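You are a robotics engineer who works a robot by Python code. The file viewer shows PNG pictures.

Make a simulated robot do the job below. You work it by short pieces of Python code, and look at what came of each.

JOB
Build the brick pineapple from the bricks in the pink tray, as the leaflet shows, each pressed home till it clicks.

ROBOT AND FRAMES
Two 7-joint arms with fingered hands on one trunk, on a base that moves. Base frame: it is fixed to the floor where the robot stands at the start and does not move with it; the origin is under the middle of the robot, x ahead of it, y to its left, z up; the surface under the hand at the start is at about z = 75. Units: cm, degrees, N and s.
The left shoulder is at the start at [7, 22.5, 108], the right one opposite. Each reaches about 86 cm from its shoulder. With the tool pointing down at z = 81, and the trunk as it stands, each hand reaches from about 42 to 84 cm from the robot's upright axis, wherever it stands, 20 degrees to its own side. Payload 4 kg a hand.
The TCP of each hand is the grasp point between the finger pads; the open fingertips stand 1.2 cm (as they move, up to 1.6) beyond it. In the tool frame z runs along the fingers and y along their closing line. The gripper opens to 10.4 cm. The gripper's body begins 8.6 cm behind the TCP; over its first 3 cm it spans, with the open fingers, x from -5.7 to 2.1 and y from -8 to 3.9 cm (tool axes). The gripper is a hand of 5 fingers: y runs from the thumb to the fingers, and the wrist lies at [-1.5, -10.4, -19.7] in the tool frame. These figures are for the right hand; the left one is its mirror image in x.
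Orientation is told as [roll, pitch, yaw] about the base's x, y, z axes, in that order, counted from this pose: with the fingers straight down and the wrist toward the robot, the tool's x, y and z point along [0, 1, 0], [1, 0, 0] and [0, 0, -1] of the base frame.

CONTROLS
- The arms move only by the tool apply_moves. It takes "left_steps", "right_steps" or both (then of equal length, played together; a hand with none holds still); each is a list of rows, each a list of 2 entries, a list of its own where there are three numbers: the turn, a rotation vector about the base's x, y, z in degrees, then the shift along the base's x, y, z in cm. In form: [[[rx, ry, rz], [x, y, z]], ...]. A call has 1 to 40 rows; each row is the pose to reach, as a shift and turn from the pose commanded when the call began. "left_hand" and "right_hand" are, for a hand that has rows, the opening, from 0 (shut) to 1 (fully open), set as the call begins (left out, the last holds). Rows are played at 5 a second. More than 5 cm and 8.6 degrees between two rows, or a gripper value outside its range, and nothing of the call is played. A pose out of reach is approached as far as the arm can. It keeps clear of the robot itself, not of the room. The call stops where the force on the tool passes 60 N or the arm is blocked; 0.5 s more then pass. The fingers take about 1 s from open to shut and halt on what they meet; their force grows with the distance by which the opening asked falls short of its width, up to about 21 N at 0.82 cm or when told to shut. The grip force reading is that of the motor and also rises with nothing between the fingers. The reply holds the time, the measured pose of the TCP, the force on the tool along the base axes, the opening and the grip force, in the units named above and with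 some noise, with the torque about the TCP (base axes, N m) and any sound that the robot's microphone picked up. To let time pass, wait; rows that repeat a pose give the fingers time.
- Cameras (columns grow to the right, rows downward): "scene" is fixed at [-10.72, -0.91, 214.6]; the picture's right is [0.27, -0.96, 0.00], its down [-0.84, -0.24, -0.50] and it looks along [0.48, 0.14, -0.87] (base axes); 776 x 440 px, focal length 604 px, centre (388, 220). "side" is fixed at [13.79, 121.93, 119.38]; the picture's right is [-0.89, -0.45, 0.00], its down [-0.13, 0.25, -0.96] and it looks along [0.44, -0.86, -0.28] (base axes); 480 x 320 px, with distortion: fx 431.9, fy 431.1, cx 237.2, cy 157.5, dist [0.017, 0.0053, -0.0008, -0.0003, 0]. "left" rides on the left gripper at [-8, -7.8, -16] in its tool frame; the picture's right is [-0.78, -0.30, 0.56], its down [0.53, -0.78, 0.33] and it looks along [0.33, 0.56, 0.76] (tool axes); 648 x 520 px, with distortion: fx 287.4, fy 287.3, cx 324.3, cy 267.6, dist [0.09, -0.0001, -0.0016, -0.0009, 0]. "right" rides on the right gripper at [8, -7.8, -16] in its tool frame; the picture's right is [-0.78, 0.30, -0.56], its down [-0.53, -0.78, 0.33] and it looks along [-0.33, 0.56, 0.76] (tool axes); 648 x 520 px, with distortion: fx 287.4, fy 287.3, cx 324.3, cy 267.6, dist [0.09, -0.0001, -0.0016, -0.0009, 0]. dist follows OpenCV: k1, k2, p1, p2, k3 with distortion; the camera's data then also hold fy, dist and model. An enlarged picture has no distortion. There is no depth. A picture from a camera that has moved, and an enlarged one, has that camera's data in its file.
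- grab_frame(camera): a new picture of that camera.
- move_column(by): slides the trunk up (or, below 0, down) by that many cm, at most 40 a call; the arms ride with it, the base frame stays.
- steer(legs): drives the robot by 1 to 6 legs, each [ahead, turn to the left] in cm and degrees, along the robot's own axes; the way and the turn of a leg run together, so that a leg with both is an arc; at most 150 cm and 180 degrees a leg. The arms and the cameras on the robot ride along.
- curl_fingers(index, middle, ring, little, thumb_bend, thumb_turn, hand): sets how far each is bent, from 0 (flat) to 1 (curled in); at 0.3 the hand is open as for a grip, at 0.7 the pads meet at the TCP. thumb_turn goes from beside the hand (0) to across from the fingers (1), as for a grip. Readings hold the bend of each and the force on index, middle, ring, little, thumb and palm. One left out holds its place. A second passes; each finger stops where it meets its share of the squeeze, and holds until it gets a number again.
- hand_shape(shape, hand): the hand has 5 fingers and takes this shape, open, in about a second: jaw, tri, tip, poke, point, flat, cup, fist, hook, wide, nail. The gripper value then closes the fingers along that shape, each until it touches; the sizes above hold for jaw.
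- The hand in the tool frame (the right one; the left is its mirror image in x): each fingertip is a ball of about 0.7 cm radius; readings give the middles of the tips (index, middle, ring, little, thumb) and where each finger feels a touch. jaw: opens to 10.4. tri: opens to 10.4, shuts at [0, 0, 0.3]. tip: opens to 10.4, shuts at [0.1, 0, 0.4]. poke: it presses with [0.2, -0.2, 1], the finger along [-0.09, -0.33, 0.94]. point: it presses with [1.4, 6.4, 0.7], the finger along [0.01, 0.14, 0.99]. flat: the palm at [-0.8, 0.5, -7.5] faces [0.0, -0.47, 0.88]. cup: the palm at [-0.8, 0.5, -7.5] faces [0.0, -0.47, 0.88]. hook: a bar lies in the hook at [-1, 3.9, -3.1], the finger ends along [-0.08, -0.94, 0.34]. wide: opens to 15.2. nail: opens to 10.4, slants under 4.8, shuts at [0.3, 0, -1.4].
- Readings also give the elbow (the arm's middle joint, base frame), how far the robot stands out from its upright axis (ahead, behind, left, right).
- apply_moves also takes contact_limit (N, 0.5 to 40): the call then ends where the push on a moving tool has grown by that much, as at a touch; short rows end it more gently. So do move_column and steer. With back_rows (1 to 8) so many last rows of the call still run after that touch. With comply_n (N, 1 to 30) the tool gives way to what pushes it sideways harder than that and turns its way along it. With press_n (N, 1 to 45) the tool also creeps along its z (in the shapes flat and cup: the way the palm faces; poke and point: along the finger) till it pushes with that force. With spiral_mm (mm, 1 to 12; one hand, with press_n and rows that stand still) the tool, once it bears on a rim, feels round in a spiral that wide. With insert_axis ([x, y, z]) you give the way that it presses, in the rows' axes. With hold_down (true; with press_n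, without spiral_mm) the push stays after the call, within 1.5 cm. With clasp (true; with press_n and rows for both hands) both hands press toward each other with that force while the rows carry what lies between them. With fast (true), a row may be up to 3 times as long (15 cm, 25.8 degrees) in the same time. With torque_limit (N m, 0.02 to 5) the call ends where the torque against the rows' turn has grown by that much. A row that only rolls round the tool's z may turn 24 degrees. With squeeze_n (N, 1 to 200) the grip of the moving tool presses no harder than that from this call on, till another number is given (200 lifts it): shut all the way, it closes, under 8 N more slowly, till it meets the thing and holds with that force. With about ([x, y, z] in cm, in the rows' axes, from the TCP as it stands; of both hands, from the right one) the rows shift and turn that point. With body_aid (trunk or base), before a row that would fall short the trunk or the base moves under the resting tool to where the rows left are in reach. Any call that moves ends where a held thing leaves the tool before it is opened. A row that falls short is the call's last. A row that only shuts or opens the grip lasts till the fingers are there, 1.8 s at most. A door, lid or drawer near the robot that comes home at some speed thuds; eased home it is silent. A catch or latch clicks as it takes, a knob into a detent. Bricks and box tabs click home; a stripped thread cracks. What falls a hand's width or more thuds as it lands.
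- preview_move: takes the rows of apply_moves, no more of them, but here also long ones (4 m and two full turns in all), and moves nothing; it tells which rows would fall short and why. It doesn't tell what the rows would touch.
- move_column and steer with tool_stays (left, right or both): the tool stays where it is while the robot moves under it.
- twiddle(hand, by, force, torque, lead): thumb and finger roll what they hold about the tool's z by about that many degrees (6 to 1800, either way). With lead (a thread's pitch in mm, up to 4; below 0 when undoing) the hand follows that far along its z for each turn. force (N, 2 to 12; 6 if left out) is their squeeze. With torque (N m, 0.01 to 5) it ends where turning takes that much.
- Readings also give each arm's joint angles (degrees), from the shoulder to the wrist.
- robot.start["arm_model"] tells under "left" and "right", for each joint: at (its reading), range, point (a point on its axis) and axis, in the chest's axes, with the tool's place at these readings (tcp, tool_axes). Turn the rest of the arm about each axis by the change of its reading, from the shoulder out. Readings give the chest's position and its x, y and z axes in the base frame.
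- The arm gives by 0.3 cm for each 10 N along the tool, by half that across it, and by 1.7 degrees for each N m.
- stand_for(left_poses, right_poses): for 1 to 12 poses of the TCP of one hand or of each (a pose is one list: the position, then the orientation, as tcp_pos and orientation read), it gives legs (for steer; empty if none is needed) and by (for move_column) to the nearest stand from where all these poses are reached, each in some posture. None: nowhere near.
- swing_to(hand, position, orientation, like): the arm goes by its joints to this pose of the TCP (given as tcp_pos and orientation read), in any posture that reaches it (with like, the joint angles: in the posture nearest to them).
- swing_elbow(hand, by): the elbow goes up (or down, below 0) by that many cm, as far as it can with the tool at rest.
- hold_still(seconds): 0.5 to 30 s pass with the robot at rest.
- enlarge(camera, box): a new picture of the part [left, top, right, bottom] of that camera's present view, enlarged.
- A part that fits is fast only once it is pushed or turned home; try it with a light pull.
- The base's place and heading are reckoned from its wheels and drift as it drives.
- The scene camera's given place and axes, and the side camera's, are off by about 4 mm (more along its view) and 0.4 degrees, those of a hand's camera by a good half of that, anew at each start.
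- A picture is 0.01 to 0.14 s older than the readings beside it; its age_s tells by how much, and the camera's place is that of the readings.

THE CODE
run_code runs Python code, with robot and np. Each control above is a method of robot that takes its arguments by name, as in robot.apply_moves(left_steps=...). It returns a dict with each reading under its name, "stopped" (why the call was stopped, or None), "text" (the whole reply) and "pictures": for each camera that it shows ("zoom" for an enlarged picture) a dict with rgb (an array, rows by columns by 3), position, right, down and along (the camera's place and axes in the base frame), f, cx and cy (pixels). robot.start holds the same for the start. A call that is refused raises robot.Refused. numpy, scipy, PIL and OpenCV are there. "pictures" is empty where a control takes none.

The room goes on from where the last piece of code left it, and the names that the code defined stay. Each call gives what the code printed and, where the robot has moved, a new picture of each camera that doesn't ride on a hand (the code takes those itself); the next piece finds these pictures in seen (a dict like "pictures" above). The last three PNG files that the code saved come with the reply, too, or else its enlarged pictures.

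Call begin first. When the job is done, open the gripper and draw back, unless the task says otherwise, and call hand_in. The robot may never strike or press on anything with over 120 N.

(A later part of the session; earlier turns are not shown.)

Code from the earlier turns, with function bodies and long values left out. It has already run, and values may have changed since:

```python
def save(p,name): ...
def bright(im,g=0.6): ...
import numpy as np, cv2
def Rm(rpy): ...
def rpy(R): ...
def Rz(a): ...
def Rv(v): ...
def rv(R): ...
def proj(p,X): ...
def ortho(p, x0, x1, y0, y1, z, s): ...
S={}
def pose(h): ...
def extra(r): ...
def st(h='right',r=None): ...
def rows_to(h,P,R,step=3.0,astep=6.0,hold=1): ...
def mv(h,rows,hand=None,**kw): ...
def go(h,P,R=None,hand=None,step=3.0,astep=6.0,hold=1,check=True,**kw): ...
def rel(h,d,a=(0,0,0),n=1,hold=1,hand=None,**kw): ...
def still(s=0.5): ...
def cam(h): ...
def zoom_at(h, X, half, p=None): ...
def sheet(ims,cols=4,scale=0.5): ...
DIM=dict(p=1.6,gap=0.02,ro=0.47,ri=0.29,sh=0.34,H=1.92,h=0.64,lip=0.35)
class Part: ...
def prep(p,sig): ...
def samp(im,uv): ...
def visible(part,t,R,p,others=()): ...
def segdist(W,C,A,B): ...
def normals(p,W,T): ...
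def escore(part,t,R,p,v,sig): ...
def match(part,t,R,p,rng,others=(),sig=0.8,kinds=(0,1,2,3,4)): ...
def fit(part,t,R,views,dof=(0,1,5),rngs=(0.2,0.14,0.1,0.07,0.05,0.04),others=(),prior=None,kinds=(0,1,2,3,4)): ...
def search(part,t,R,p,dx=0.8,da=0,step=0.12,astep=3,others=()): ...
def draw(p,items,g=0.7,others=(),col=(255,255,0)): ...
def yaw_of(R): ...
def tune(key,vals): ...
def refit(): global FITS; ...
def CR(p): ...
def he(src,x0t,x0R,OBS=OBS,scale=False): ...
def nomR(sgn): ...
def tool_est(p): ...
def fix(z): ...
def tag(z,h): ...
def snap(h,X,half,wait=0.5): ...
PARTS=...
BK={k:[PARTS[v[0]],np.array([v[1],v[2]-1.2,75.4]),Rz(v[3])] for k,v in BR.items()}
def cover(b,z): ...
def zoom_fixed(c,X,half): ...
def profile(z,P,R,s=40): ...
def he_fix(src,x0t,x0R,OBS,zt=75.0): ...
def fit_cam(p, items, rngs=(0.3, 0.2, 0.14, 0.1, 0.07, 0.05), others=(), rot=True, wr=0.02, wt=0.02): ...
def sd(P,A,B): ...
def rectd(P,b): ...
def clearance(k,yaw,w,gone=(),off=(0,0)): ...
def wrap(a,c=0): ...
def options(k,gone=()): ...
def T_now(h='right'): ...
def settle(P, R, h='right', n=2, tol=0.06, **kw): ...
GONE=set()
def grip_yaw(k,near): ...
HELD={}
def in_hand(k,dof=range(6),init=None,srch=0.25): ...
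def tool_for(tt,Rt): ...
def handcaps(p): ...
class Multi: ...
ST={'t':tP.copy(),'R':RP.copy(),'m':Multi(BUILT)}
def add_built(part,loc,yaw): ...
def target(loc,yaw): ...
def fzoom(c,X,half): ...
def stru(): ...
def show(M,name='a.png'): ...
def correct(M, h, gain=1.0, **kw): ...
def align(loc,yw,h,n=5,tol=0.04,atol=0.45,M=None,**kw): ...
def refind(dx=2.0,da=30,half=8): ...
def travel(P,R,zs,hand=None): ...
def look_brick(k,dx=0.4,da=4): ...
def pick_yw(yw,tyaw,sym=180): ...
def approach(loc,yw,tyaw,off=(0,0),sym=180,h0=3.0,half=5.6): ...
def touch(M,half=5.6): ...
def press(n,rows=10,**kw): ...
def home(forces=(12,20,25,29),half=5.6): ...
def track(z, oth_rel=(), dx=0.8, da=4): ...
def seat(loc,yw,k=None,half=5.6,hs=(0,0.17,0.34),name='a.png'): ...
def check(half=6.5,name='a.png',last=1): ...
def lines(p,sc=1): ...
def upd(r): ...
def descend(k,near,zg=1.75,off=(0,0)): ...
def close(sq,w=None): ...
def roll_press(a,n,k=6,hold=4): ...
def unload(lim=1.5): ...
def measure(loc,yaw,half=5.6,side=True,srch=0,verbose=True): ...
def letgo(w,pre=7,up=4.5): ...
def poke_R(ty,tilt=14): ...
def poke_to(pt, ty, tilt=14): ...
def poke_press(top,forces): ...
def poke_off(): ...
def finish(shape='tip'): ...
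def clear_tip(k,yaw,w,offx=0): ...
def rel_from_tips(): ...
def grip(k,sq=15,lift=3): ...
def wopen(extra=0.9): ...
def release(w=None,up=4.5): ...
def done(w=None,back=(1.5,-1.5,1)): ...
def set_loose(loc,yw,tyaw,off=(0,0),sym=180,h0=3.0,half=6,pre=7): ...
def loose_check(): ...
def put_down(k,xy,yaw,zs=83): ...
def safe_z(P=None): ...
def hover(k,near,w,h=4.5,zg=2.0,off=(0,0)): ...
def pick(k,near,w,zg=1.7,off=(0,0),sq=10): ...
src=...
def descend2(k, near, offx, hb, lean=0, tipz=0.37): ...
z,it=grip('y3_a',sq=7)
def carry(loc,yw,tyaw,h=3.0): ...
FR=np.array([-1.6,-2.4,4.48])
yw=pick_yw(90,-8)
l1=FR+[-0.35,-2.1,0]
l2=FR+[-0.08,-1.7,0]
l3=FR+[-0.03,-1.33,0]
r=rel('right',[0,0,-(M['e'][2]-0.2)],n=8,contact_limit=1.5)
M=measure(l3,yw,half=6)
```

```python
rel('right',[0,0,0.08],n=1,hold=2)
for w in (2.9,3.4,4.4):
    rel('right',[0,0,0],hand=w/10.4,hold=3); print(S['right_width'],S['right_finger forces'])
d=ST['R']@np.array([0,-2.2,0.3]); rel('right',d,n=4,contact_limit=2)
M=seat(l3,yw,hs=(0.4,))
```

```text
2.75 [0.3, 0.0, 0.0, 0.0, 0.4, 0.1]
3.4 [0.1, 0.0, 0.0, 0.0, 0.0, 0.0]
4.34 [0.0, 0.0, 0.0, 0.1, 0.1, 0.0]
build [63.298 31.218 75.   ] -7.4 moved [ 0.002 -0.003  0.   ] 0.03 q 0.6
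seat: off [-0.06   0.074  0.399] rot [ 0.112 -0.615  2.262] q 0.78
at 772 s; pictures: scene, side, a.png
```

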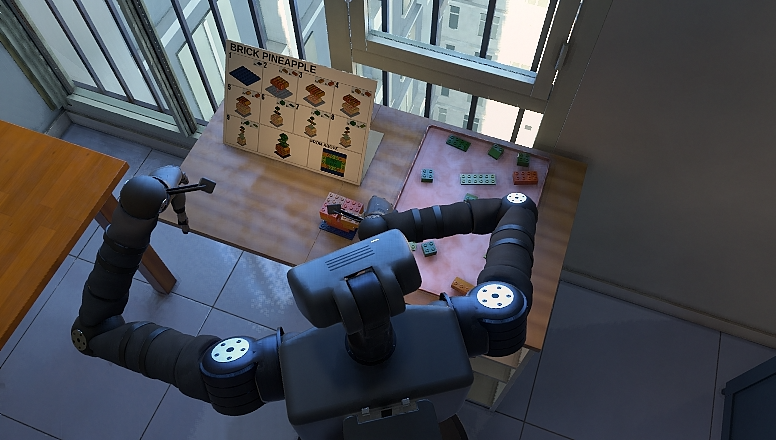

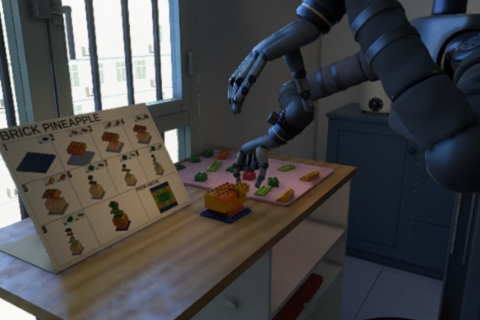

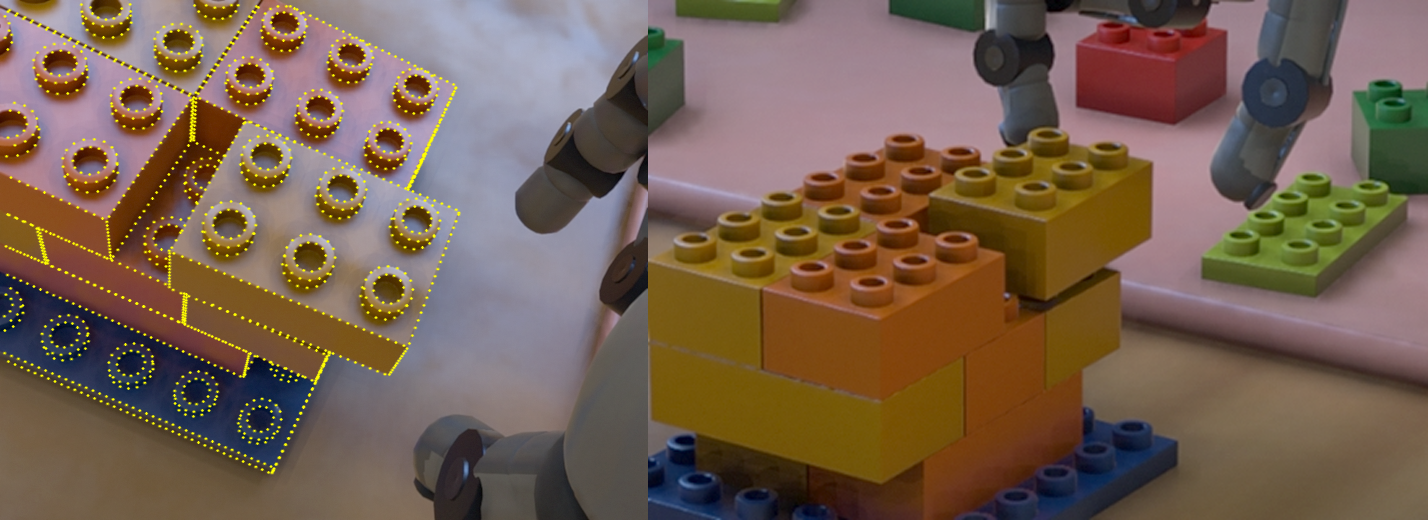

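```python
src='''
def tip_in_build(i=0):
    p,r=T_now(); return ST['R'].T@(p+r@np.array(S['right_fingertips'][i])-ST['t'])
def tip_to(l,i=0,step=0.4,**kw):
    d=ST['R']@(np.array(l,float)-tip_in_build(i)); n=int(max(1,np.ceil(np.linalg.norm(d)/step)))
    return rel('right',d,n=n,hold=2,contact_limit=2,**kw)
def where(part,l,yaw,dx=0.5,da=4,half=6,name='a.png'):
    # a loose part near l (build frame)
    tt,Rt=target(l,yaw); z=snap('right',tt+[0,0,0.6],half); z['caps']=handcaps(z)
    t,R=search(part,tt,Rt,z,dx=dx,da=da,step=0.05,astep=1,others=[stru()]); t,R,q=fit(part,t,R,[z],rngs=(0.1,0.07,0.05),others=[stru()]); oth=[(part,t,R)]
    ts,Rs,qs=fit(*stru(),[z],others=oth,rngs=(0.14,0.1,0.07,0.05,0.04))
    if qs<0.7:
        t2,R2=search(*stru(),z,dx=0.6,da=3,step=0.05,astep=1,others=oth); t2,R2,q2=fit(ST['m'],t2,R2,[z],others=oth,rngs=(0.1,0.07,0.05,0.04))
        if q2>qs: ts,Rs,qs=t2,R2,q2
    mvd=np.r_[(ts-ST['t'])[:2],yaw_of(Rs)-yaw_of(ST['R'])]
    if qs>0.45: ST['t'],ST['R']=ts,Rs
    fit_cam(z,[stru()],rngs=(0.1,0.07,0.05,0.04),others=oth,wr=0.3,wt=0.3)
    s=fzoom('side',tt,6.0); s['caps']=z['caps']; fit_cam(s,[stru()],rngs=(0.2,0.14,0.1,0.07,0.05),others=oth,wr=0.6,wt=0.06)
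    t,R,q=fit(part,t,R,[z,s],dof=range(6),rngs=(0.14,0.1,0.07,0.05),others=[stru()])
    L=ST['R'].T@(t-ST['t']); a=ST['R'].T@rv(R@(ST['R']@Rz(yaw)).T); print('part at',L,'rot',a,'q %.2f %.2f'%(q,qs),'build moved',mvd)
    save(np.hstack([draw(z,[(part,t,R),stru()]),cv2.resize(bright(s['rgb'],0.7),(780,520),interpolation=cv2.INTER_CUBIC)]),name)
    return L,a
'''
open('lib28.py','w').write(src); exec(src)
print(tip_in_build())
L=l3+M['e']; endy=L[1]-2.375
tip_to([tip_in_build()[0],endy-1.3,4.48+1.3]); tip_to([-1.9,endy-1.3,4.48+1.3]); tip_to([-1.9,endy-0.95,4.48+1.3]); print(tip_in_build())
r=tip_to([-1.88,endy-0.68+0.5,4.48+1.3],step=0.1); print(r['stopped'],tip_in_build())
L,a=where(PARTS['3'],L+[0,0.4,0],yw)
```

```text
[ 1.27  -7.689  6.54 ]
[-2.031 -6.86   5.82 ]
None [-1.809 -6.388  5.735]
part at [-1.644 -3.262  4.883] rot [ 0.309 -0.37   2.49 ] q 0.76 0.81 build moved [-0.016 -0.068 -0.051]
at 778 s; pictures: scene, side, a.png
```

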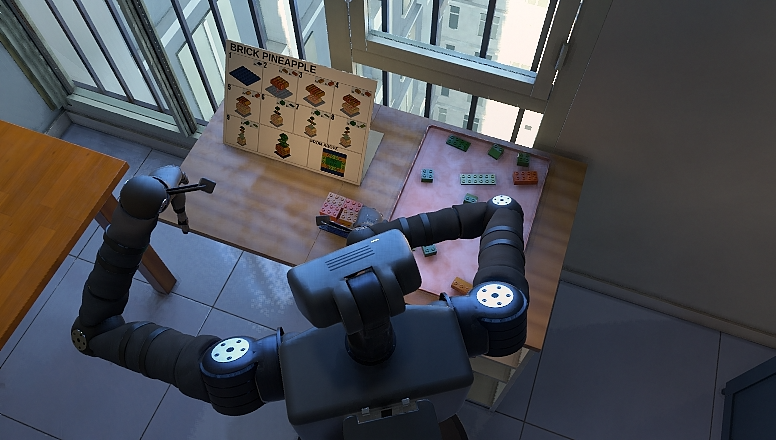

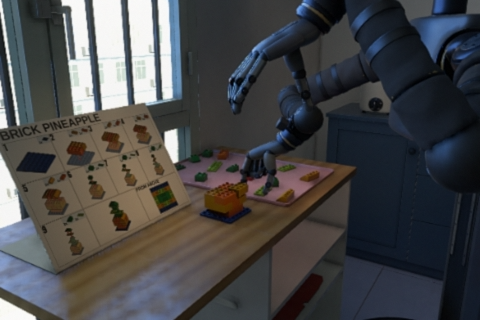

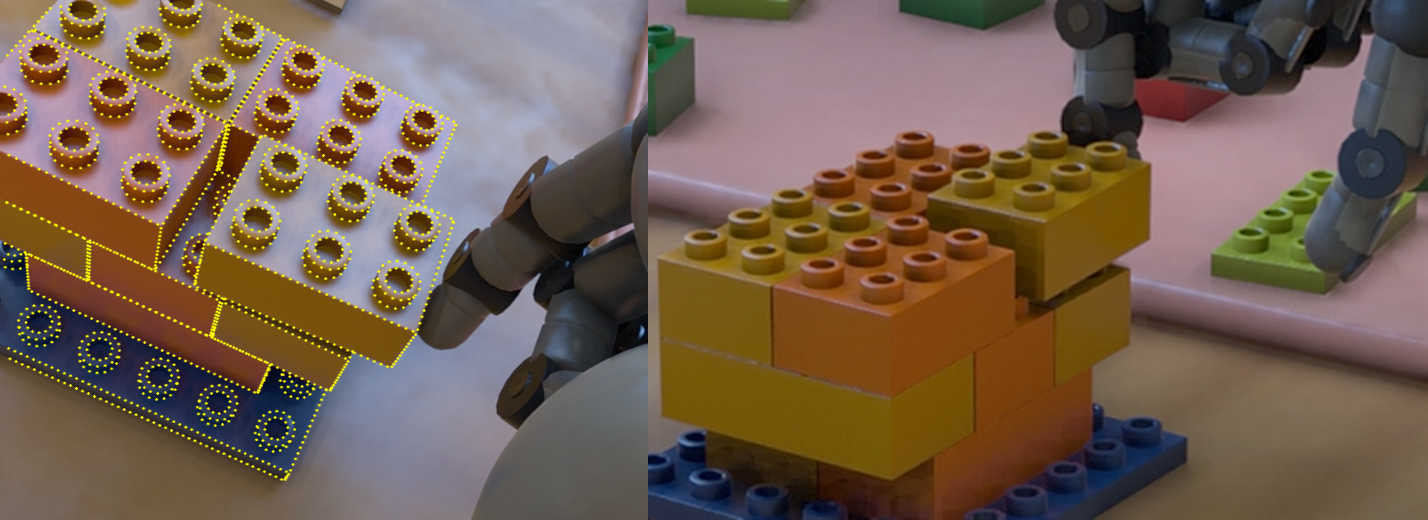

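```python
t0=tip_in_build()
rel('right',ST['R']@np.array([0,-0.15,0]),n=1); rel('right',ST['R']@np.array([-0.5,0,0]),n=2)
r=tip_to([t0[0]-0.5,t0[1]+0.55,5.78],step=0.1); print(r['stopped'],tip_in_build())
L,a=where(PARTS['3'],[L[0],L[1]+0.5,4.88],yw)
```

```text
None [-2.308 -5.663  5.8  ]
part at [-1.581 -2.689  4.887] rot [ 0.197 -0.234 -0.514] q 0.80 0.75 build moved [0.03  0.086 0.014]
at 782 s; pictures: scene, side, a.png
```

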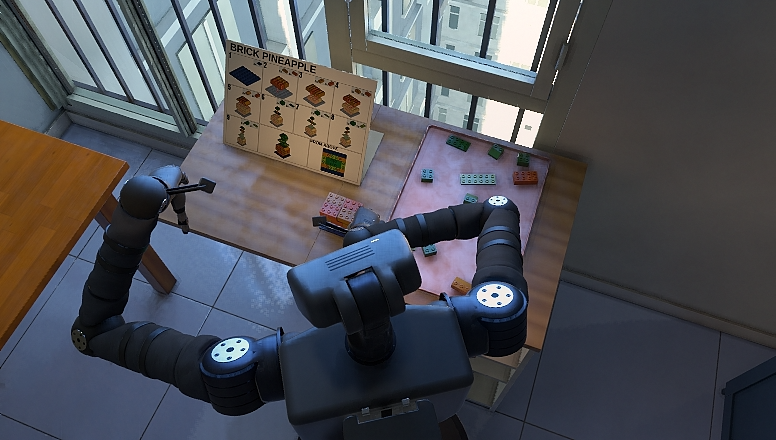

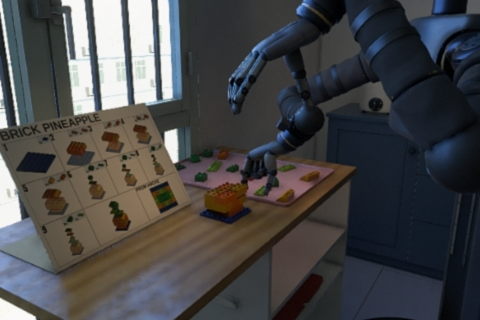

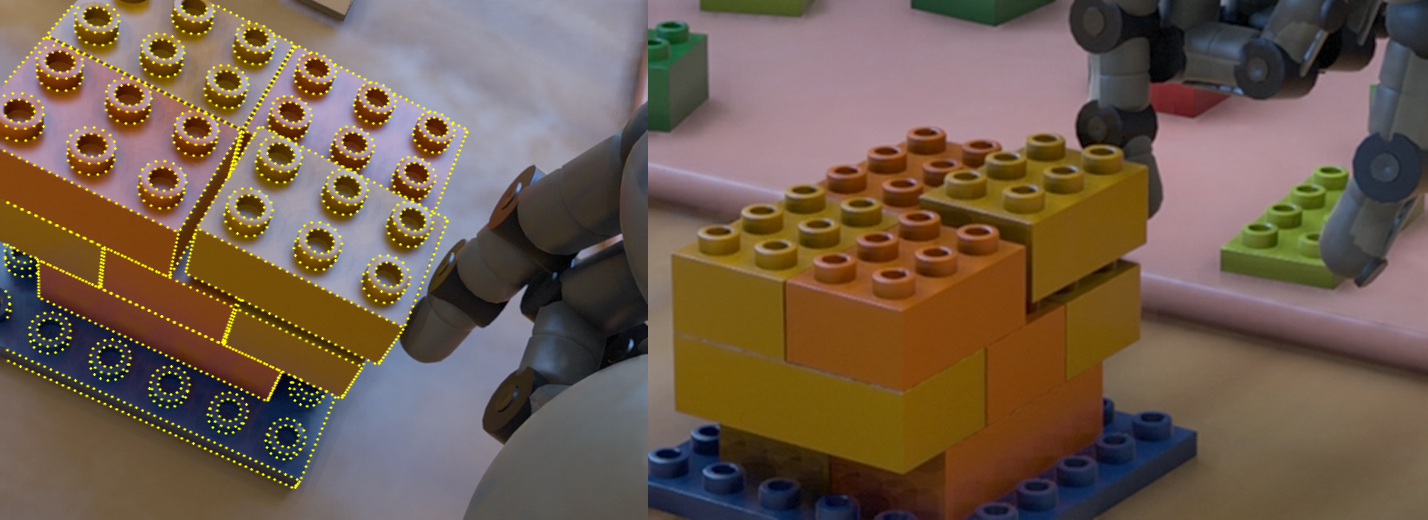

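```python
r=rel('right',ST['R']@np.array([0.03,0.31,0]),n=4,hold=2,contact_limit=2); print(r['stopped'])
L,a=where(PARTS['3'],[-1.6,-2.42,4.85],yw,dx=0.25)
```

```text
None
part at [-1.6   -2.412  4.852] rot [ 0.185  0.133 -0.083] q 0.80 0.67 build moved [ 0.05  -0.018 -0.035]
at 784 s; pictures: scene, side, a.png
```

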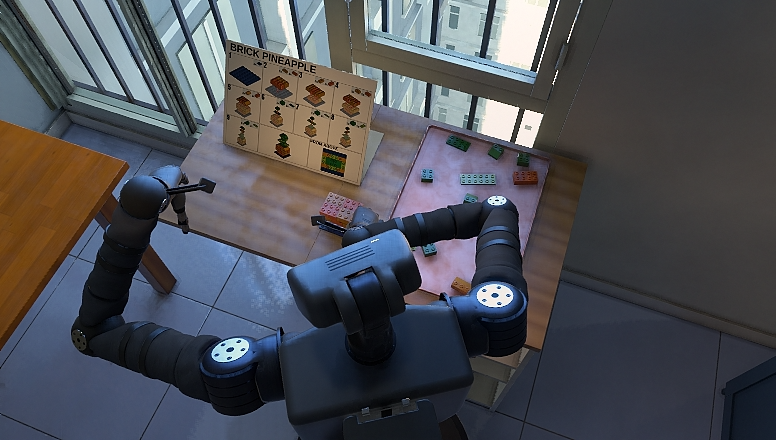

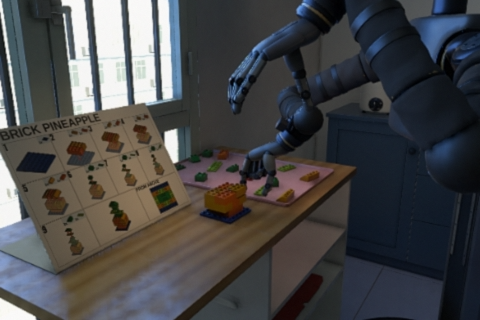

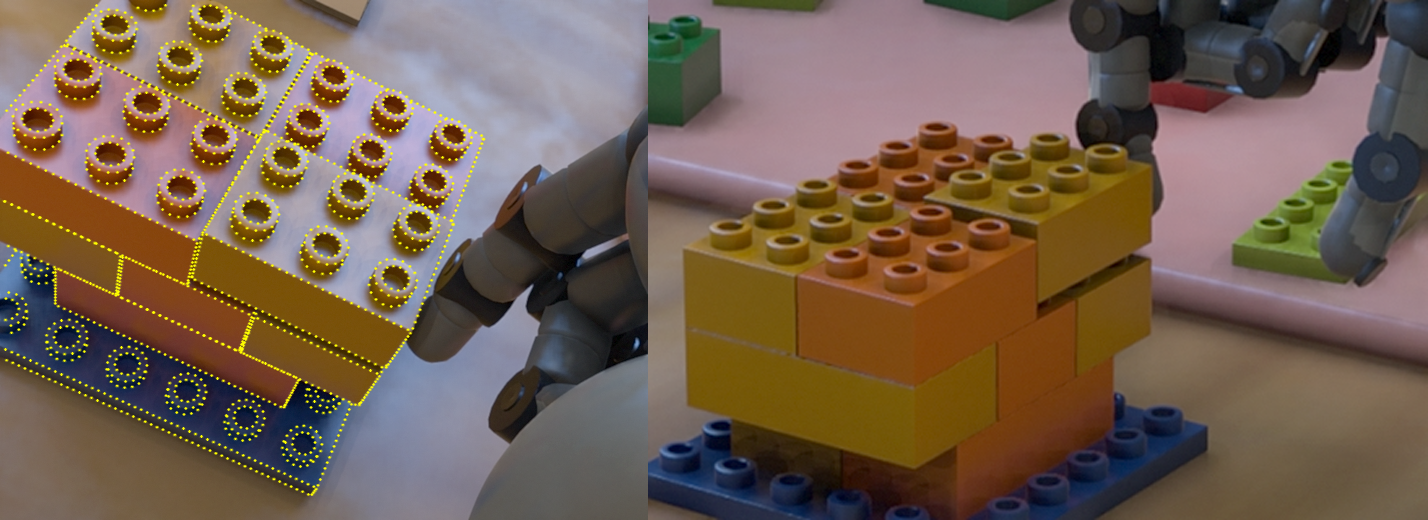

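```python
rel('right',ST['R']@np.array([0,-1.2,0]),n=3); rel('right',[0,0,6],n=4)
HELD['loose']=[(PARTS['3'],FR+[0,0,0.37],yw)]
top=poke_to(FR+[0,0,1.92+0.2],15,tilt=18)
ck=poke_press(top,(5,10,17,22,27))
if ck: z,s=finish('tip'); z,s=check(last=4)
else: M=seat(HELD['loc'],HELD['yw'])
for k in ('yS_a','yS_b','o4_a'): print(k,BK[k][1],yaw_of(BK[k][2]),[(o[0],o[1],float(o[2]),o[3]) for o in options(k,GONE)])
```

```text
build [63.373 31.181 75.   ] -7.59 moved [ 0.012 -0.037  0.   ] -0.12 q 0.67
off [0.057 0.136 0.095]
touch tip rel [-0.226  0.125  1.27 ] [0.3, 0.0, 0.0, 0.0, 0.0, 0.0]
press 5 z [61.26, 28.88, 83.03] F [-2.8, -0.1, 5.7] [-0.55, -0.75, 4.46] w 0.01 []
   tip rel [-0.228  0.174  1.172] [0.24, 0.07, 0.3] [6.3, 0.0, 0.0, 0.0, 0.0, 0.1]
press 10 z [61.34, 28.96, 82.95] F [-1.9, -0.2, 10.3] [-1.19, -0.6, 9.36] w 0.01 []
   tip rel [0.018 0.281 1.111] [0.24, 0.18, 0.42] [10.4, 0.0, 0.0, 0.0, 0.0, 0.0]
press 17 z [61.44, 29.0, 82.74] F [0.7, -1.5, 18.0] [0.63, -0.26, 15.15] w 0.01 []
   tip rel [-0.079  0.332  0.904] [0.27, 0.01, 0.32] [17.5, 0.1, 0.1, 0.0, 0.0, 0.0]
press 22 z [61.6, 28.99, 82.58] F [0.5, -3.6, 22.2] [0.87, -2.99, 21.21] w 0.01 []
   tip rel [0.048 0.2   0.734] [0.15, 0.05, 0.34] [21.7, 0.1, 0.1, 0.0, 0.1, 0.0]
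   >> (804.6, ['heard: click'])
press 27 z [61.4, 29.01, 82.55] F [0.7, -3.1, 25.8] [0.05, -3.79, 25.78] w 0.01 ['heard: click']
   tip rel [0.063 0.243 0.744] [0.15, 0.05, 0.34] [26.7, 0.0, 0.0, 0.0, 0.0, 0.0]
build [63.251 31.17  75.   ] -7.51 moved [-0.122 -0.011  0.   ] 0.09 q 0.82
  part at [-1.6  -2.4   4.48] off [-0.005  0.002 -0.004] [0.184 0.063 0.107] q 0.72
build [63.25  31.169 75.   ] -7.5 moved [-0.001 -0.001  0.   ] 0.01 q 0.82
  part at [1.6  2.4  4.48] off [ 0.003 -0.007 -0.01 ] [-0.471  0.366 -0.317] q 0.74
  part at [ 1.6  -2.4   4.48] off [-0.014  0.     0.004] [-0.     0.314  0.074] q 0.76
  part at [-1.6   2.4   4.48] off [ 0.017 -0.007 -0.003] [-0.245 -0.282 -0.182] q 0.74
  part at [-1.6  -2.4   4.48] off [-0.009  0.005 -0.006] [0.264 0.159 0.169] q 0.72
yS_a [52.821 15.976 75.37 ] -88.99123548171409 [('along', 91, -0.86, 'rim'), ('across', 1, -0.63, 'rim')]
yS_b [52.141 -4.112 75.37 ] -105.98556170124819 [('along', 74, 2.35, 'rim'), ('across', -16, 0.48, 'rim')]
o4_a [ 88.174 -13.574  75.37 ] -73.5384673023074 [('along', -74, -0.27, 'rim'), ('along', 106, -0.08, 'rim'), ('across', 16, 0.43, 'g2_b')]
at 816 s; pictures: scene, side, b.png, a.png
```

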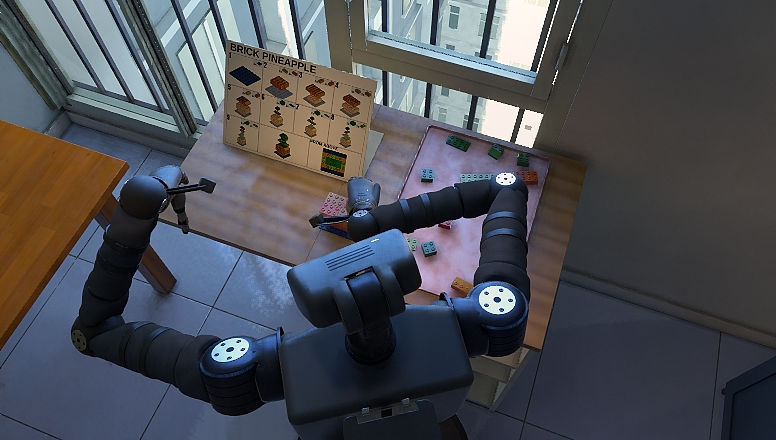

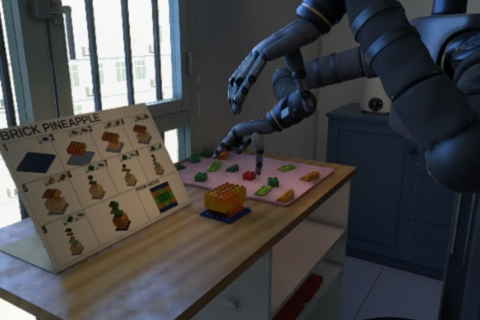

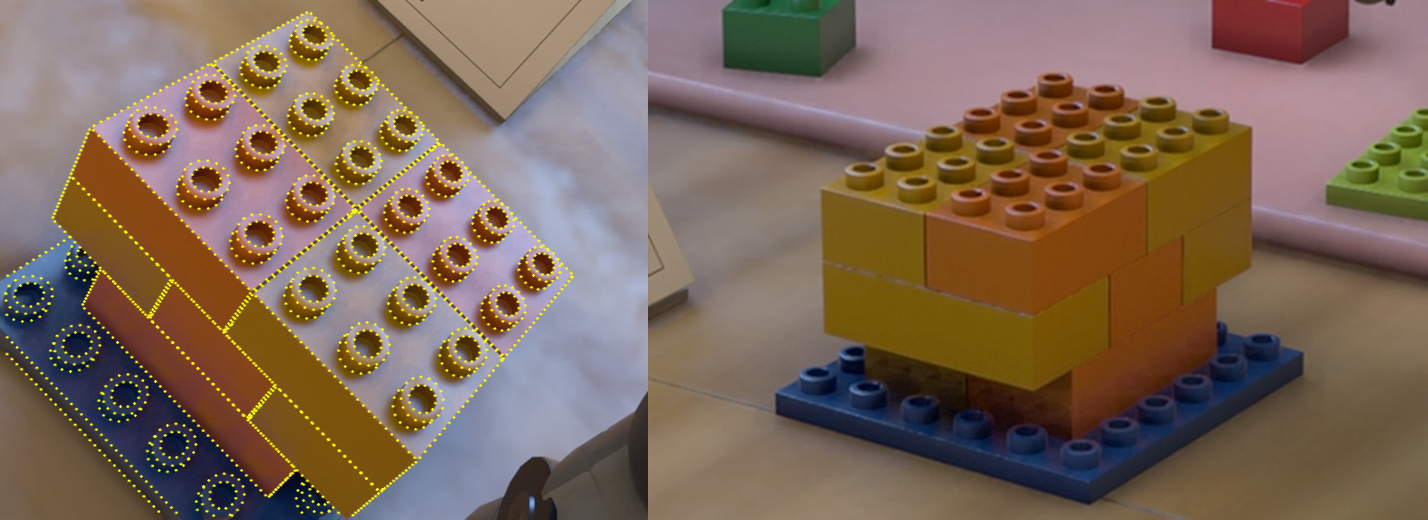

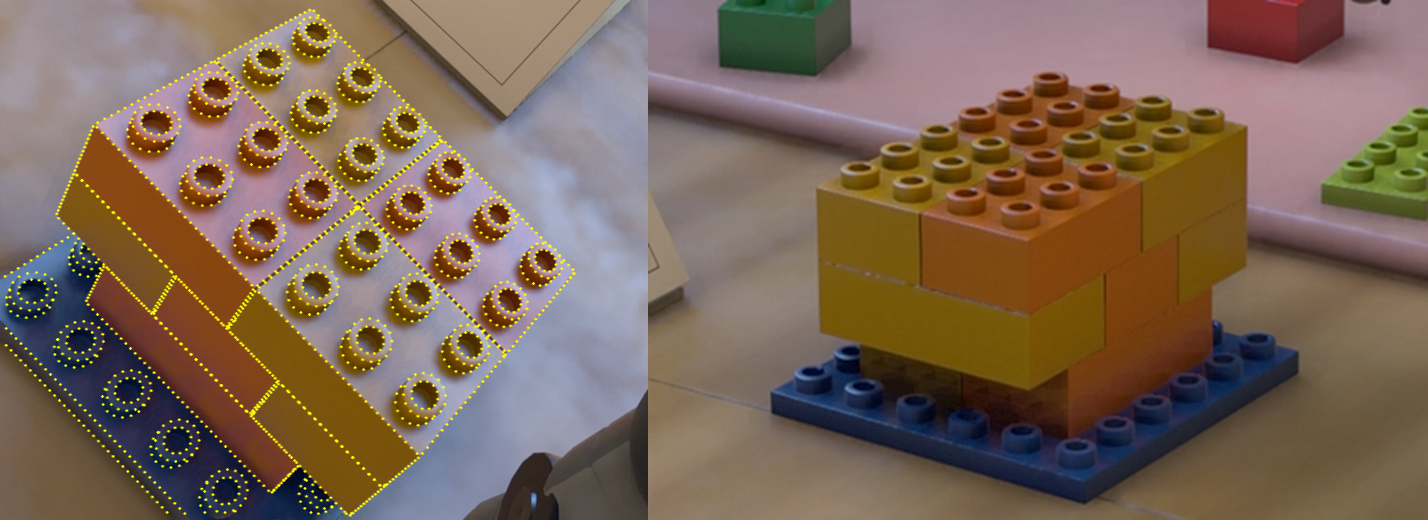

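```python
upd(robot.hand_shape(shape='tri',hand='right'))
travel([72,8,88],10,88,hand=0.5); upd(robot.move_column(by=-5,tool_stays='right')); print(S['chest position'])
pick('o4_a',16,3.9,zg=1.66,sq=10)
```

```text
[13.86, 7.29, 109.37]
q [72.7, 78.3, -83.4, 86.0, 71.6, -45.3, 26.2] elbow [52.43, -34.22, 107.0]
o4_a seen [ 88.058 -13.549  75.37 ] -73.52 q 0.92 moved [-0.115  0.025  0.   ]
  to go [0.032 0.076 0.048] brick z 75.48 q 0.87 tool [-0.091 -0.076 -0.361]
expected [0.066 0.05  1.612]
  w 2.85 gf 10.2 [4.9, 3.8, 0.0, 0.0, 8.8, 0.1] [[0.9, 1.91, 0.48], [-0.89, 2.03, 0.44], [0.02, -2.25, 0.37]] [-0.08, 0.26, 0.02]
  w 2.85 gf 10.2 [4.8, 3.9, 0.0, 0.0, 8.7, 0.1] [[0.9, 1.91, 0.48], [-0.89, 2.03, 0.44], [0.02, -2.25, 0.37]] [0.06, 0.57, -0.32]
r pos [87.93, -13.6, 80.09] ori [0.0, -0.1, 16.0] F [-0.2, 0.2, 0.3] w 2.85 ff [4.7, 3.9, 0.1, 0.0, 8.6, 0.0] stop: None []
in hand [ 0.074 -0.081  1.561] world tilt/yaw [ -0.611  -0.363 -73.707] q 0.88
at 835 s; pictures: scene, side, a.png
```

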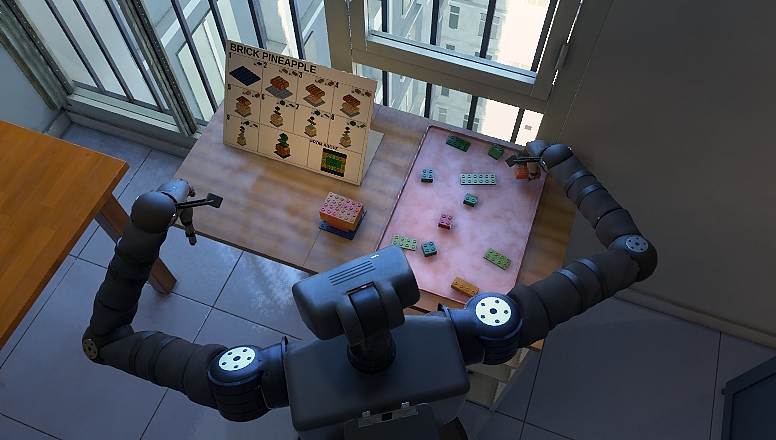

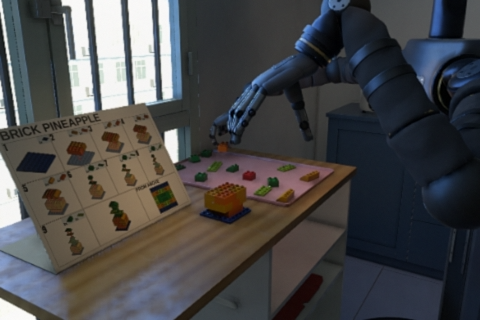

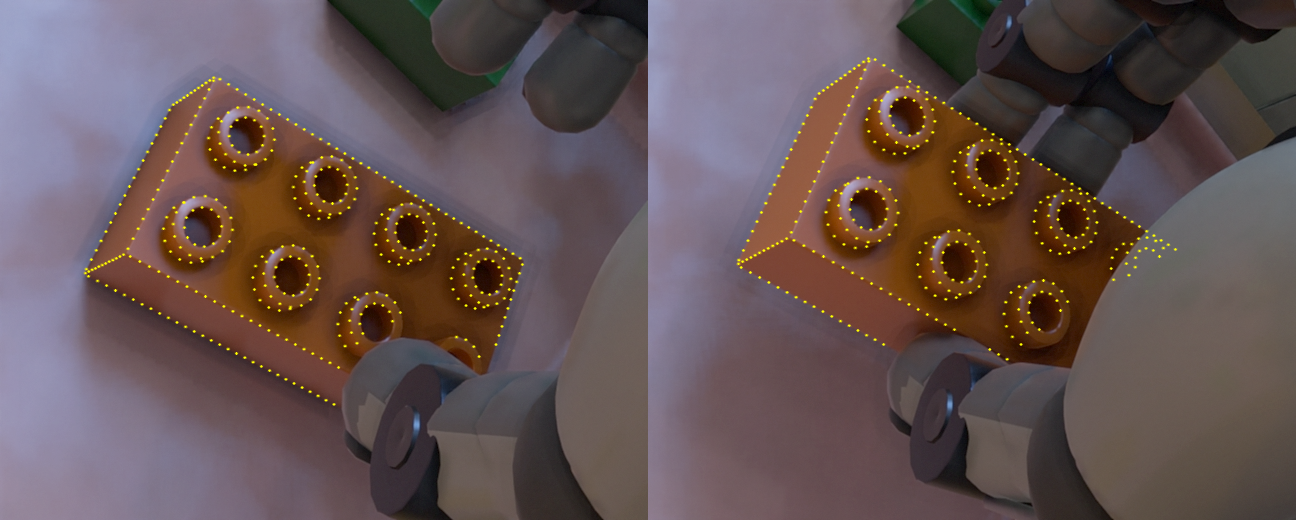

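```python
def letgo(w,pre=5,up=4.5):
    if pre: press(pre,rows=6)
    for i in range(3):
        F=still(0.5)['right_mean force'][2]
        if F<2.2: break
        rel('right',[0,0,(F-1)*0.035],n=2,hold=1)
    rel('right',[0,0,0.03],n=1,hold=4,hand=w/10.4); st()
    r=rel('right',[0,0,1.8],n=6,contact_limit=3)
    if r['stopped']: st(); raise RuntimeError('caught on the way up')
    rel('right',[0,0,up-1.8],n=3)
travel([72,10,88],40,86)
M=set_loose((0,0,6.40),0,82,h0=2.0)
letgo(wopen()); M=loose_check()
```

```text
tool [63.34  31.22  84.961] [ 0.312 -0.677 82.321]
q [80.3, 32.8, -85.9, 98.5, 73.6, -53.1, 13.4] [63.21, -10.66, 104.93]
err [-0.008 -0.031  1.973] rot [-0.01 -0.75 -0.89] | cam1 [-0.02 -0.02  1.96] | q 0.89 0.74 build q 0.76 0.52 moved [ 0.16  0.05 -0.02] rel [ 0.1  -0.12  1.52]
err [ 0.02  -0.033  1.994] rot [-0.02 -0.67 -0.15] | cam1 [ 0.01 -0.02  1.98] | q 0.89 0.76 build q 0.77 0.51 moved [ 0.01 -0.02  0.01] rel [ 0.08 -0.12  1.52]
err [0.046 0.006 0.897] rot [-0.5   0.36 -0.07] | cam1 [0.04 0.01 0.89] | q 0.86 0.74 build q 0.75 0.54 moved [-0.13  0.02 -0.03] rel [ 0.08 -0.12  1.53]
err [-0.013  0.017  0.676] rot [ 0.21  0.16 -0.1 ] | cam1 [-0.02  0.02  0.67] | q 0.86 0.76 build q 0.76 0.51 moved [ 0.05 -0.06  0.  ] rel [ 0.08 -0.11  1.52]
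stopped []
err [-0.001 -0.009  0.365] rot [ 0.1  -0.24  0.02] | cam1 [-0.    0.    0.35] | q 0.89 0.73 build q 0.74 0.52 moved [ 0.05  0.07 -0.02] rel [ 0.07 -0.13  1.5 ]
[0.0, 0.24, 1.55]
press 5 z [63.51, 31.22, 83.26] F [-0.6, -0.6, 5.1] [-0.26, -0.11, 3.82] w 2.81 []
r pos [63.52, 31.2, 83.27] ori [0.7, -0.9, 82.3] F [0.4, -1.1, -0.8] w 4.29 ff [0.0, 0.0, 0.0, 0.0, 0.0, 0.0] stop: None ["right joints allow a turn about the tool's z of: [170.0, -160.0]"]
build [63.368 31.218 75.   ] -7.62 moved [-0.019 -0.009  0.   ] -0.06 q 0.65
seat: off [-0.008 -0.006  0.347] rot [0.426 0.105 0.108] q 0.76
at 858 s; pictures: scene, side, a.png, b.png
```

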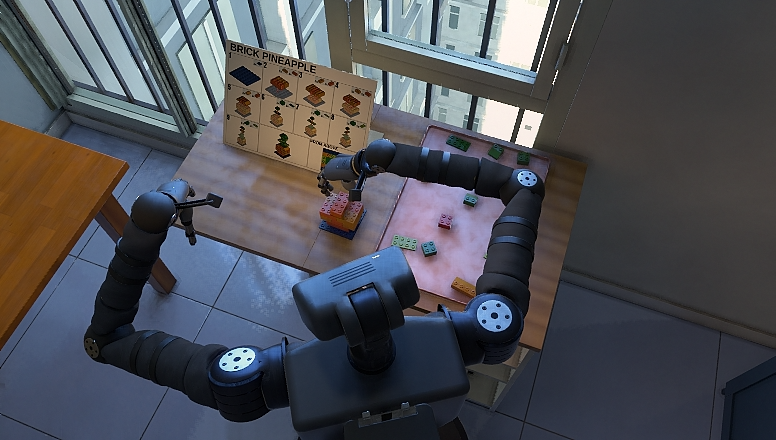

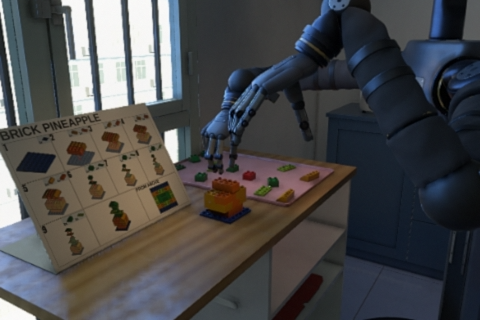

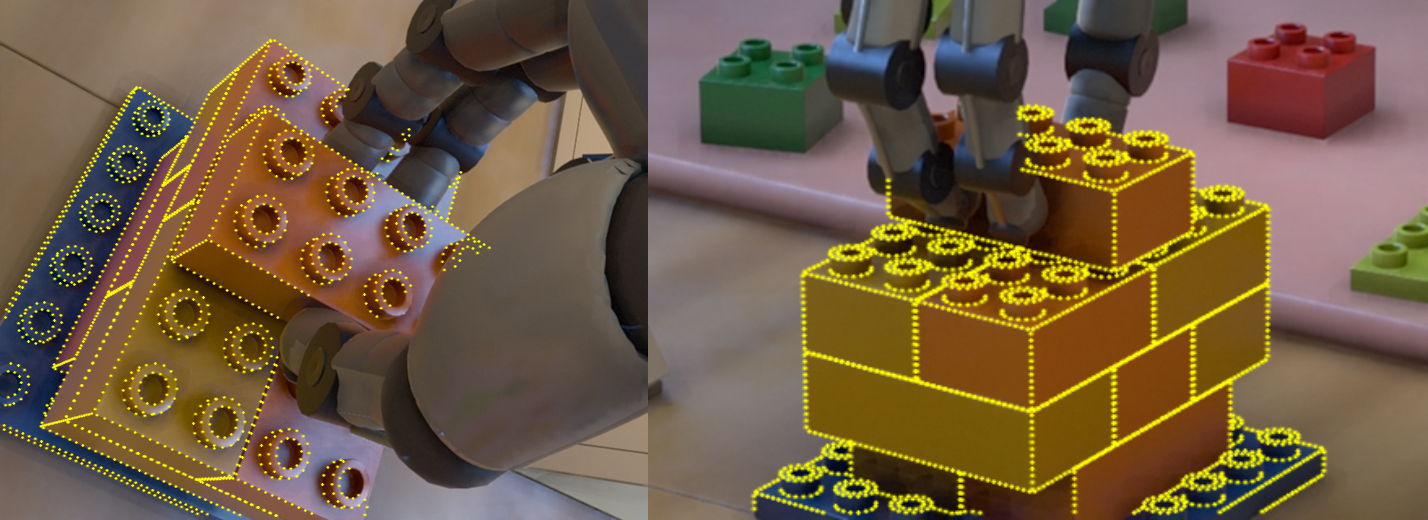

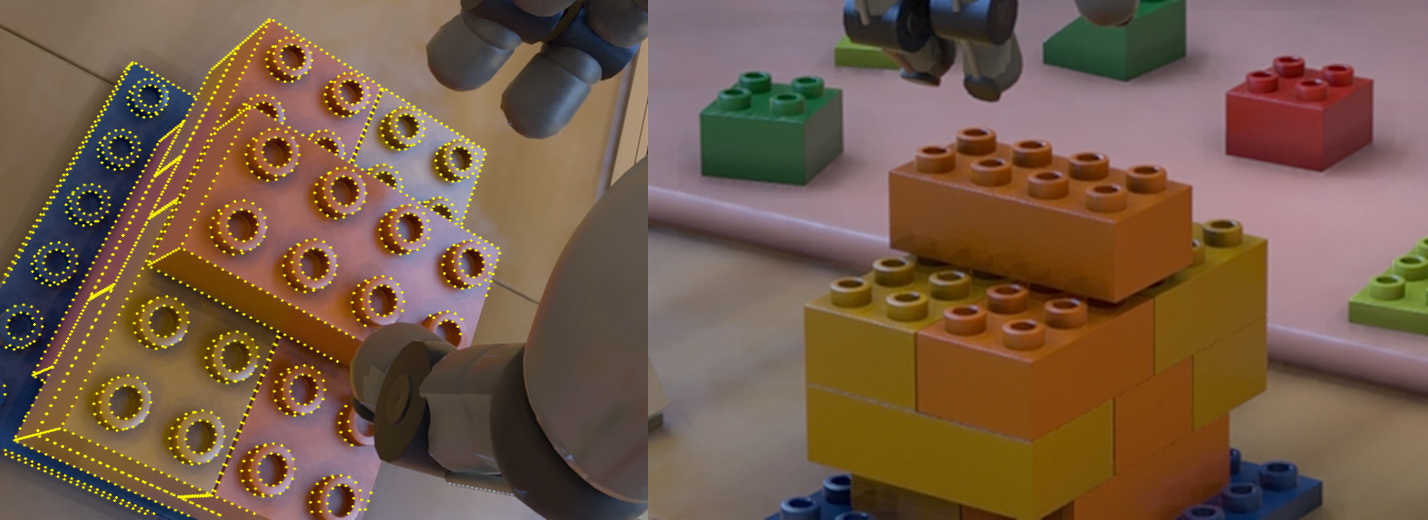

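```python
top=poke_to(np.array(HELD['loc'])+[0,0,1.92+0.1],40,tilt=18)
ck=poke_press(top,(10,20,26,31,35))
if ck:
    z,s=finish('tip')
    upd(robot.move_column(by=11)); print(S['chest position'])
    z0=hover('yS_b',74,7.2); save(draw(z0,[tuple(BK['yS_b'])]),'a.png')
else: M=seat(HELD['loc'],HELD['yw'])
```

```text
build [63.368 31.282 75.   ] -7.53 moved [0.    0.065 0.   ] 0.09 q 0.6
off [ 0.083  0.025 -0.032]
touch tip rel [ 0.196 -0.023  0.903] [0.6, 0.0, 0.0, 0.0, 0.1, 0.1]
press 10 z [63.57, 30.98, 84.46] F [-0.5, -1.2, 9.8] [-0.56, -0.66, 8.59] w 0.0 []
   tip rel [0.069 0.029 0.851] [0.26, 0.0, 0.27] [9.4, 0.0, 0.0, 0.0, 0.1, 0.0]
press 20 z [63.54, 31.19, 84.29] F [2.0, 1.4, 19.4] [-0.06, -0.06, 17.97] w 0.0 []
   tip rel [0.111 0.207 0.723] [0.26, 0.0, 0.27] [20.4, 0.0, 0.0, 0.0, 0.0, 0.0]
   >> (872.9, ['heard: click'])
press 26 z [63.84, 31.2, 84.06] F [4.1, 1.1, 25.9] [4.19, 1.42, 24.63] w 0.0 ['heard: click']
   tip rel [-0.018  0.028  0.583] [0.33, -0.38, 0.11] [26.0, 0.0, 0.1, 0.0, 0.0, 0.0]
build [62.684 30.759 75.   ] -7.44 moved [-0.684 -0.524  0.   ] 0.09 q 0.78
  part at [0.  0.  6.4] off [-0.003 -0.     0.003] [-0.048 -0.014  0.067] q 0.75
[13.94, 7.27, 119.65]
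r pos [56.05, 6.08, 92.17] ori [0.5, -5.7, 63.7] F [-0.4, 0.8, -0.3] w 7.31 ff [0.0, 0.1, 0.0, 0.0, 0.0, 0.0] stop: None ['right hand out of reach, approached as far as the arm can: row 10 (row 10: joint 4 at its end (1 is at the shoulder); short by 2.9 cm and 3.0 degrees)', "right joints allow a turn about the tool's z of: [0.0, -230.0]"]
Traceback (most recent call last):
  File "code98", line 7, in <module>
    z0=hover('yS_b',74,7.2); save(draw(z0,[tuple(BK['yS_b'])]),'a.png')
RuntimeError: move fell short
at 887 s; pictures: scene, side, b.png
```

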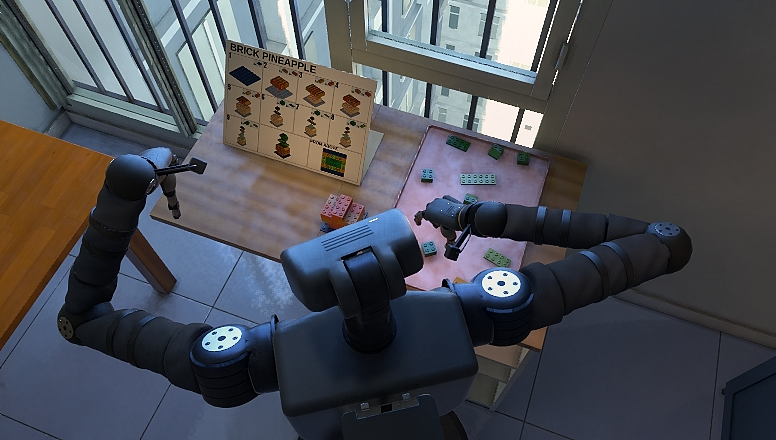

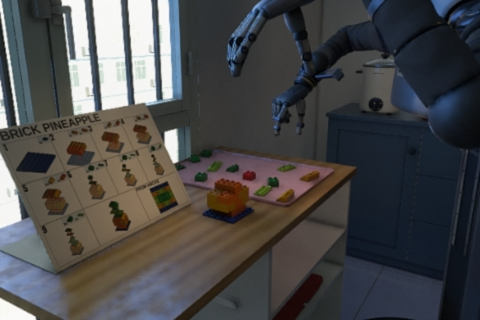

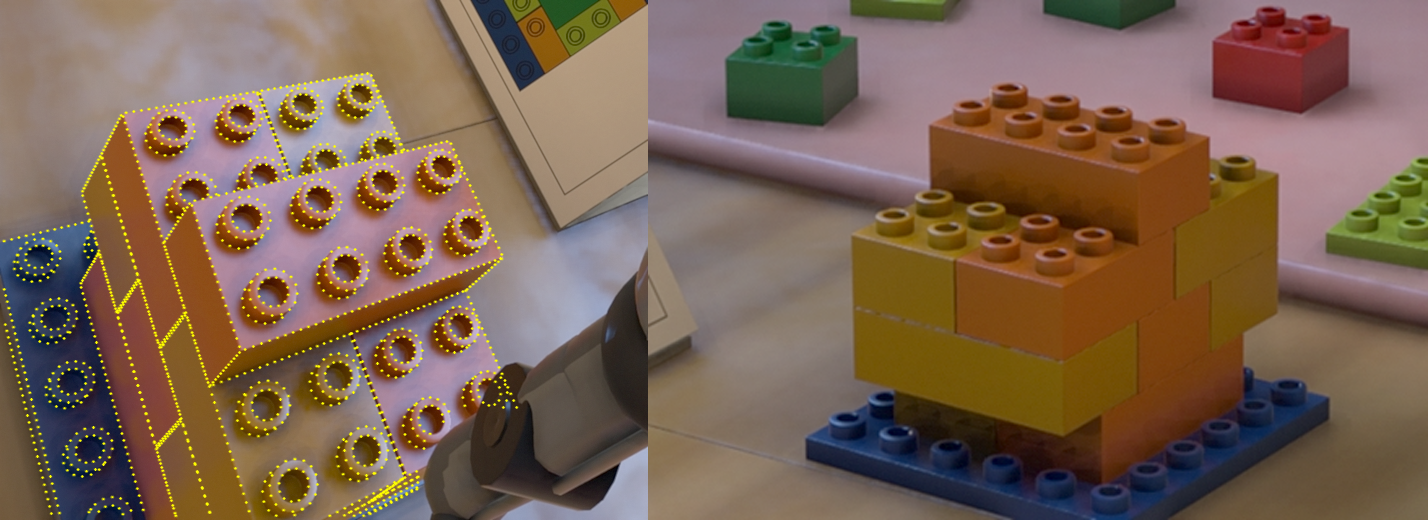

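```python
go('right',[59,6,85],70); upd(robot.move_column(by=4,tool_stays='right')); print(S['chest position'],S['right_tcp_pos'])
go('right',[56,2,83],74)
z0=hover('yS_b',74,7.2,zg=1.6); save(draw(z0,[tuple(BK['yS_b'])]),'a.png')
```

```text
[13.81, 7.3, 123.68] [59.06, 5.97, 84.88]
q [48.6, 88.7, -104.3, 130.1, 22.0, -16.4, 31.8] elbow [47.31, -38.16, 121.49]
yS_b seen [52.13  -3.932 75.37 ] -106.15 q 0.71 moved [-0.011  0.18   0.   ]
at 893 s; pictures: scene, side, a.png
```

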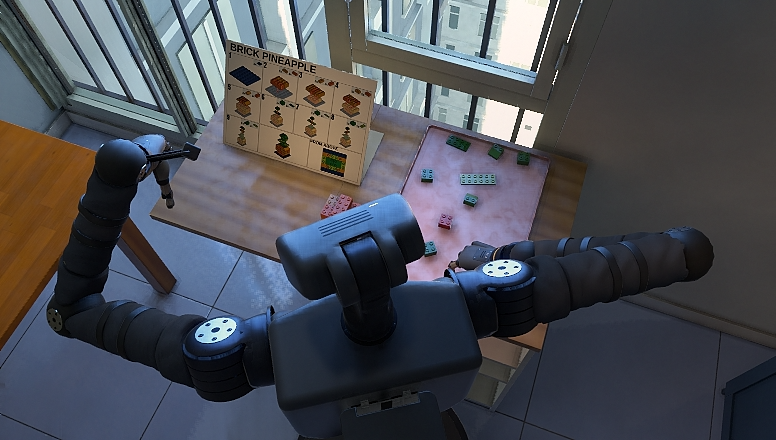

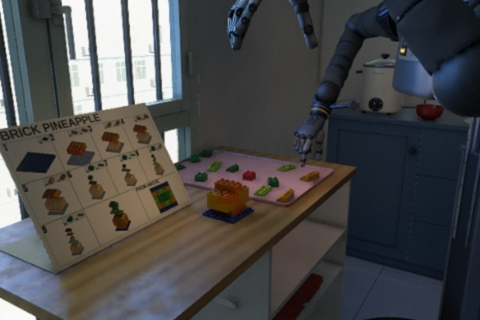

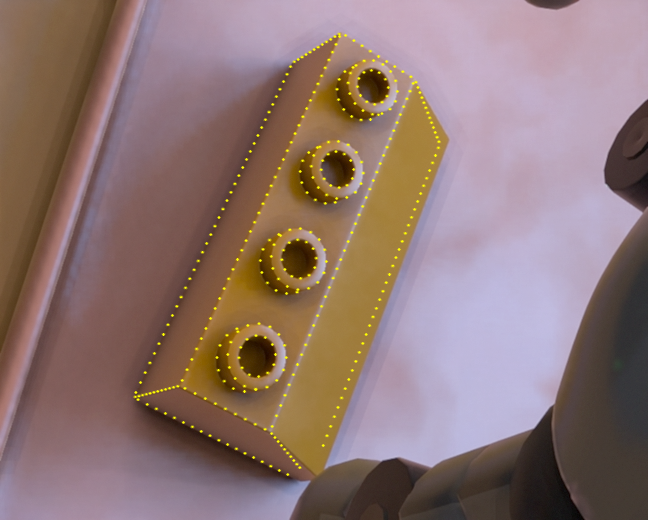

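```python
b=BK['yS_b']
for lip in (0.3,0.4,0.5,0.6,0.64,0.7,0.8):
    D=dict(DIM); D['lip']=lip; Pt=Part(4,2,slope=True,D=D); t,R,q=fit(Pt,b[1],b[2],[z0],dof=(0,1,2,5),rngs=(0.07,0.05,0.04)); print(lip,t,round(q,3))
s=fzoom('side',BK['yS_a'][1]+[0,0,1],3.5); save(np.hstack([cv2.resize(draw(s,[tuple(BK['yS_a'])]),(780,520)),cv2.resize(bright(s['rgb']),(780,520))]),'b.png')
```

```text
0.3 [52.09  -3.957 75.468] 0.801
0.4 [52.089 -3.957 75.47 ] 0.81
0.5 [52.09  -3.956 75.469] 0.812
0.6 [52.079 -3.966 75.503] 0.838
0.64 [52.082 -3.964 75.493] 0.898
0.7 [52.107 -3.943 75.417] 0.869
0.8 [52.103 -3.946 75.424] 0.751
at 893 s; pictures: b.png
```

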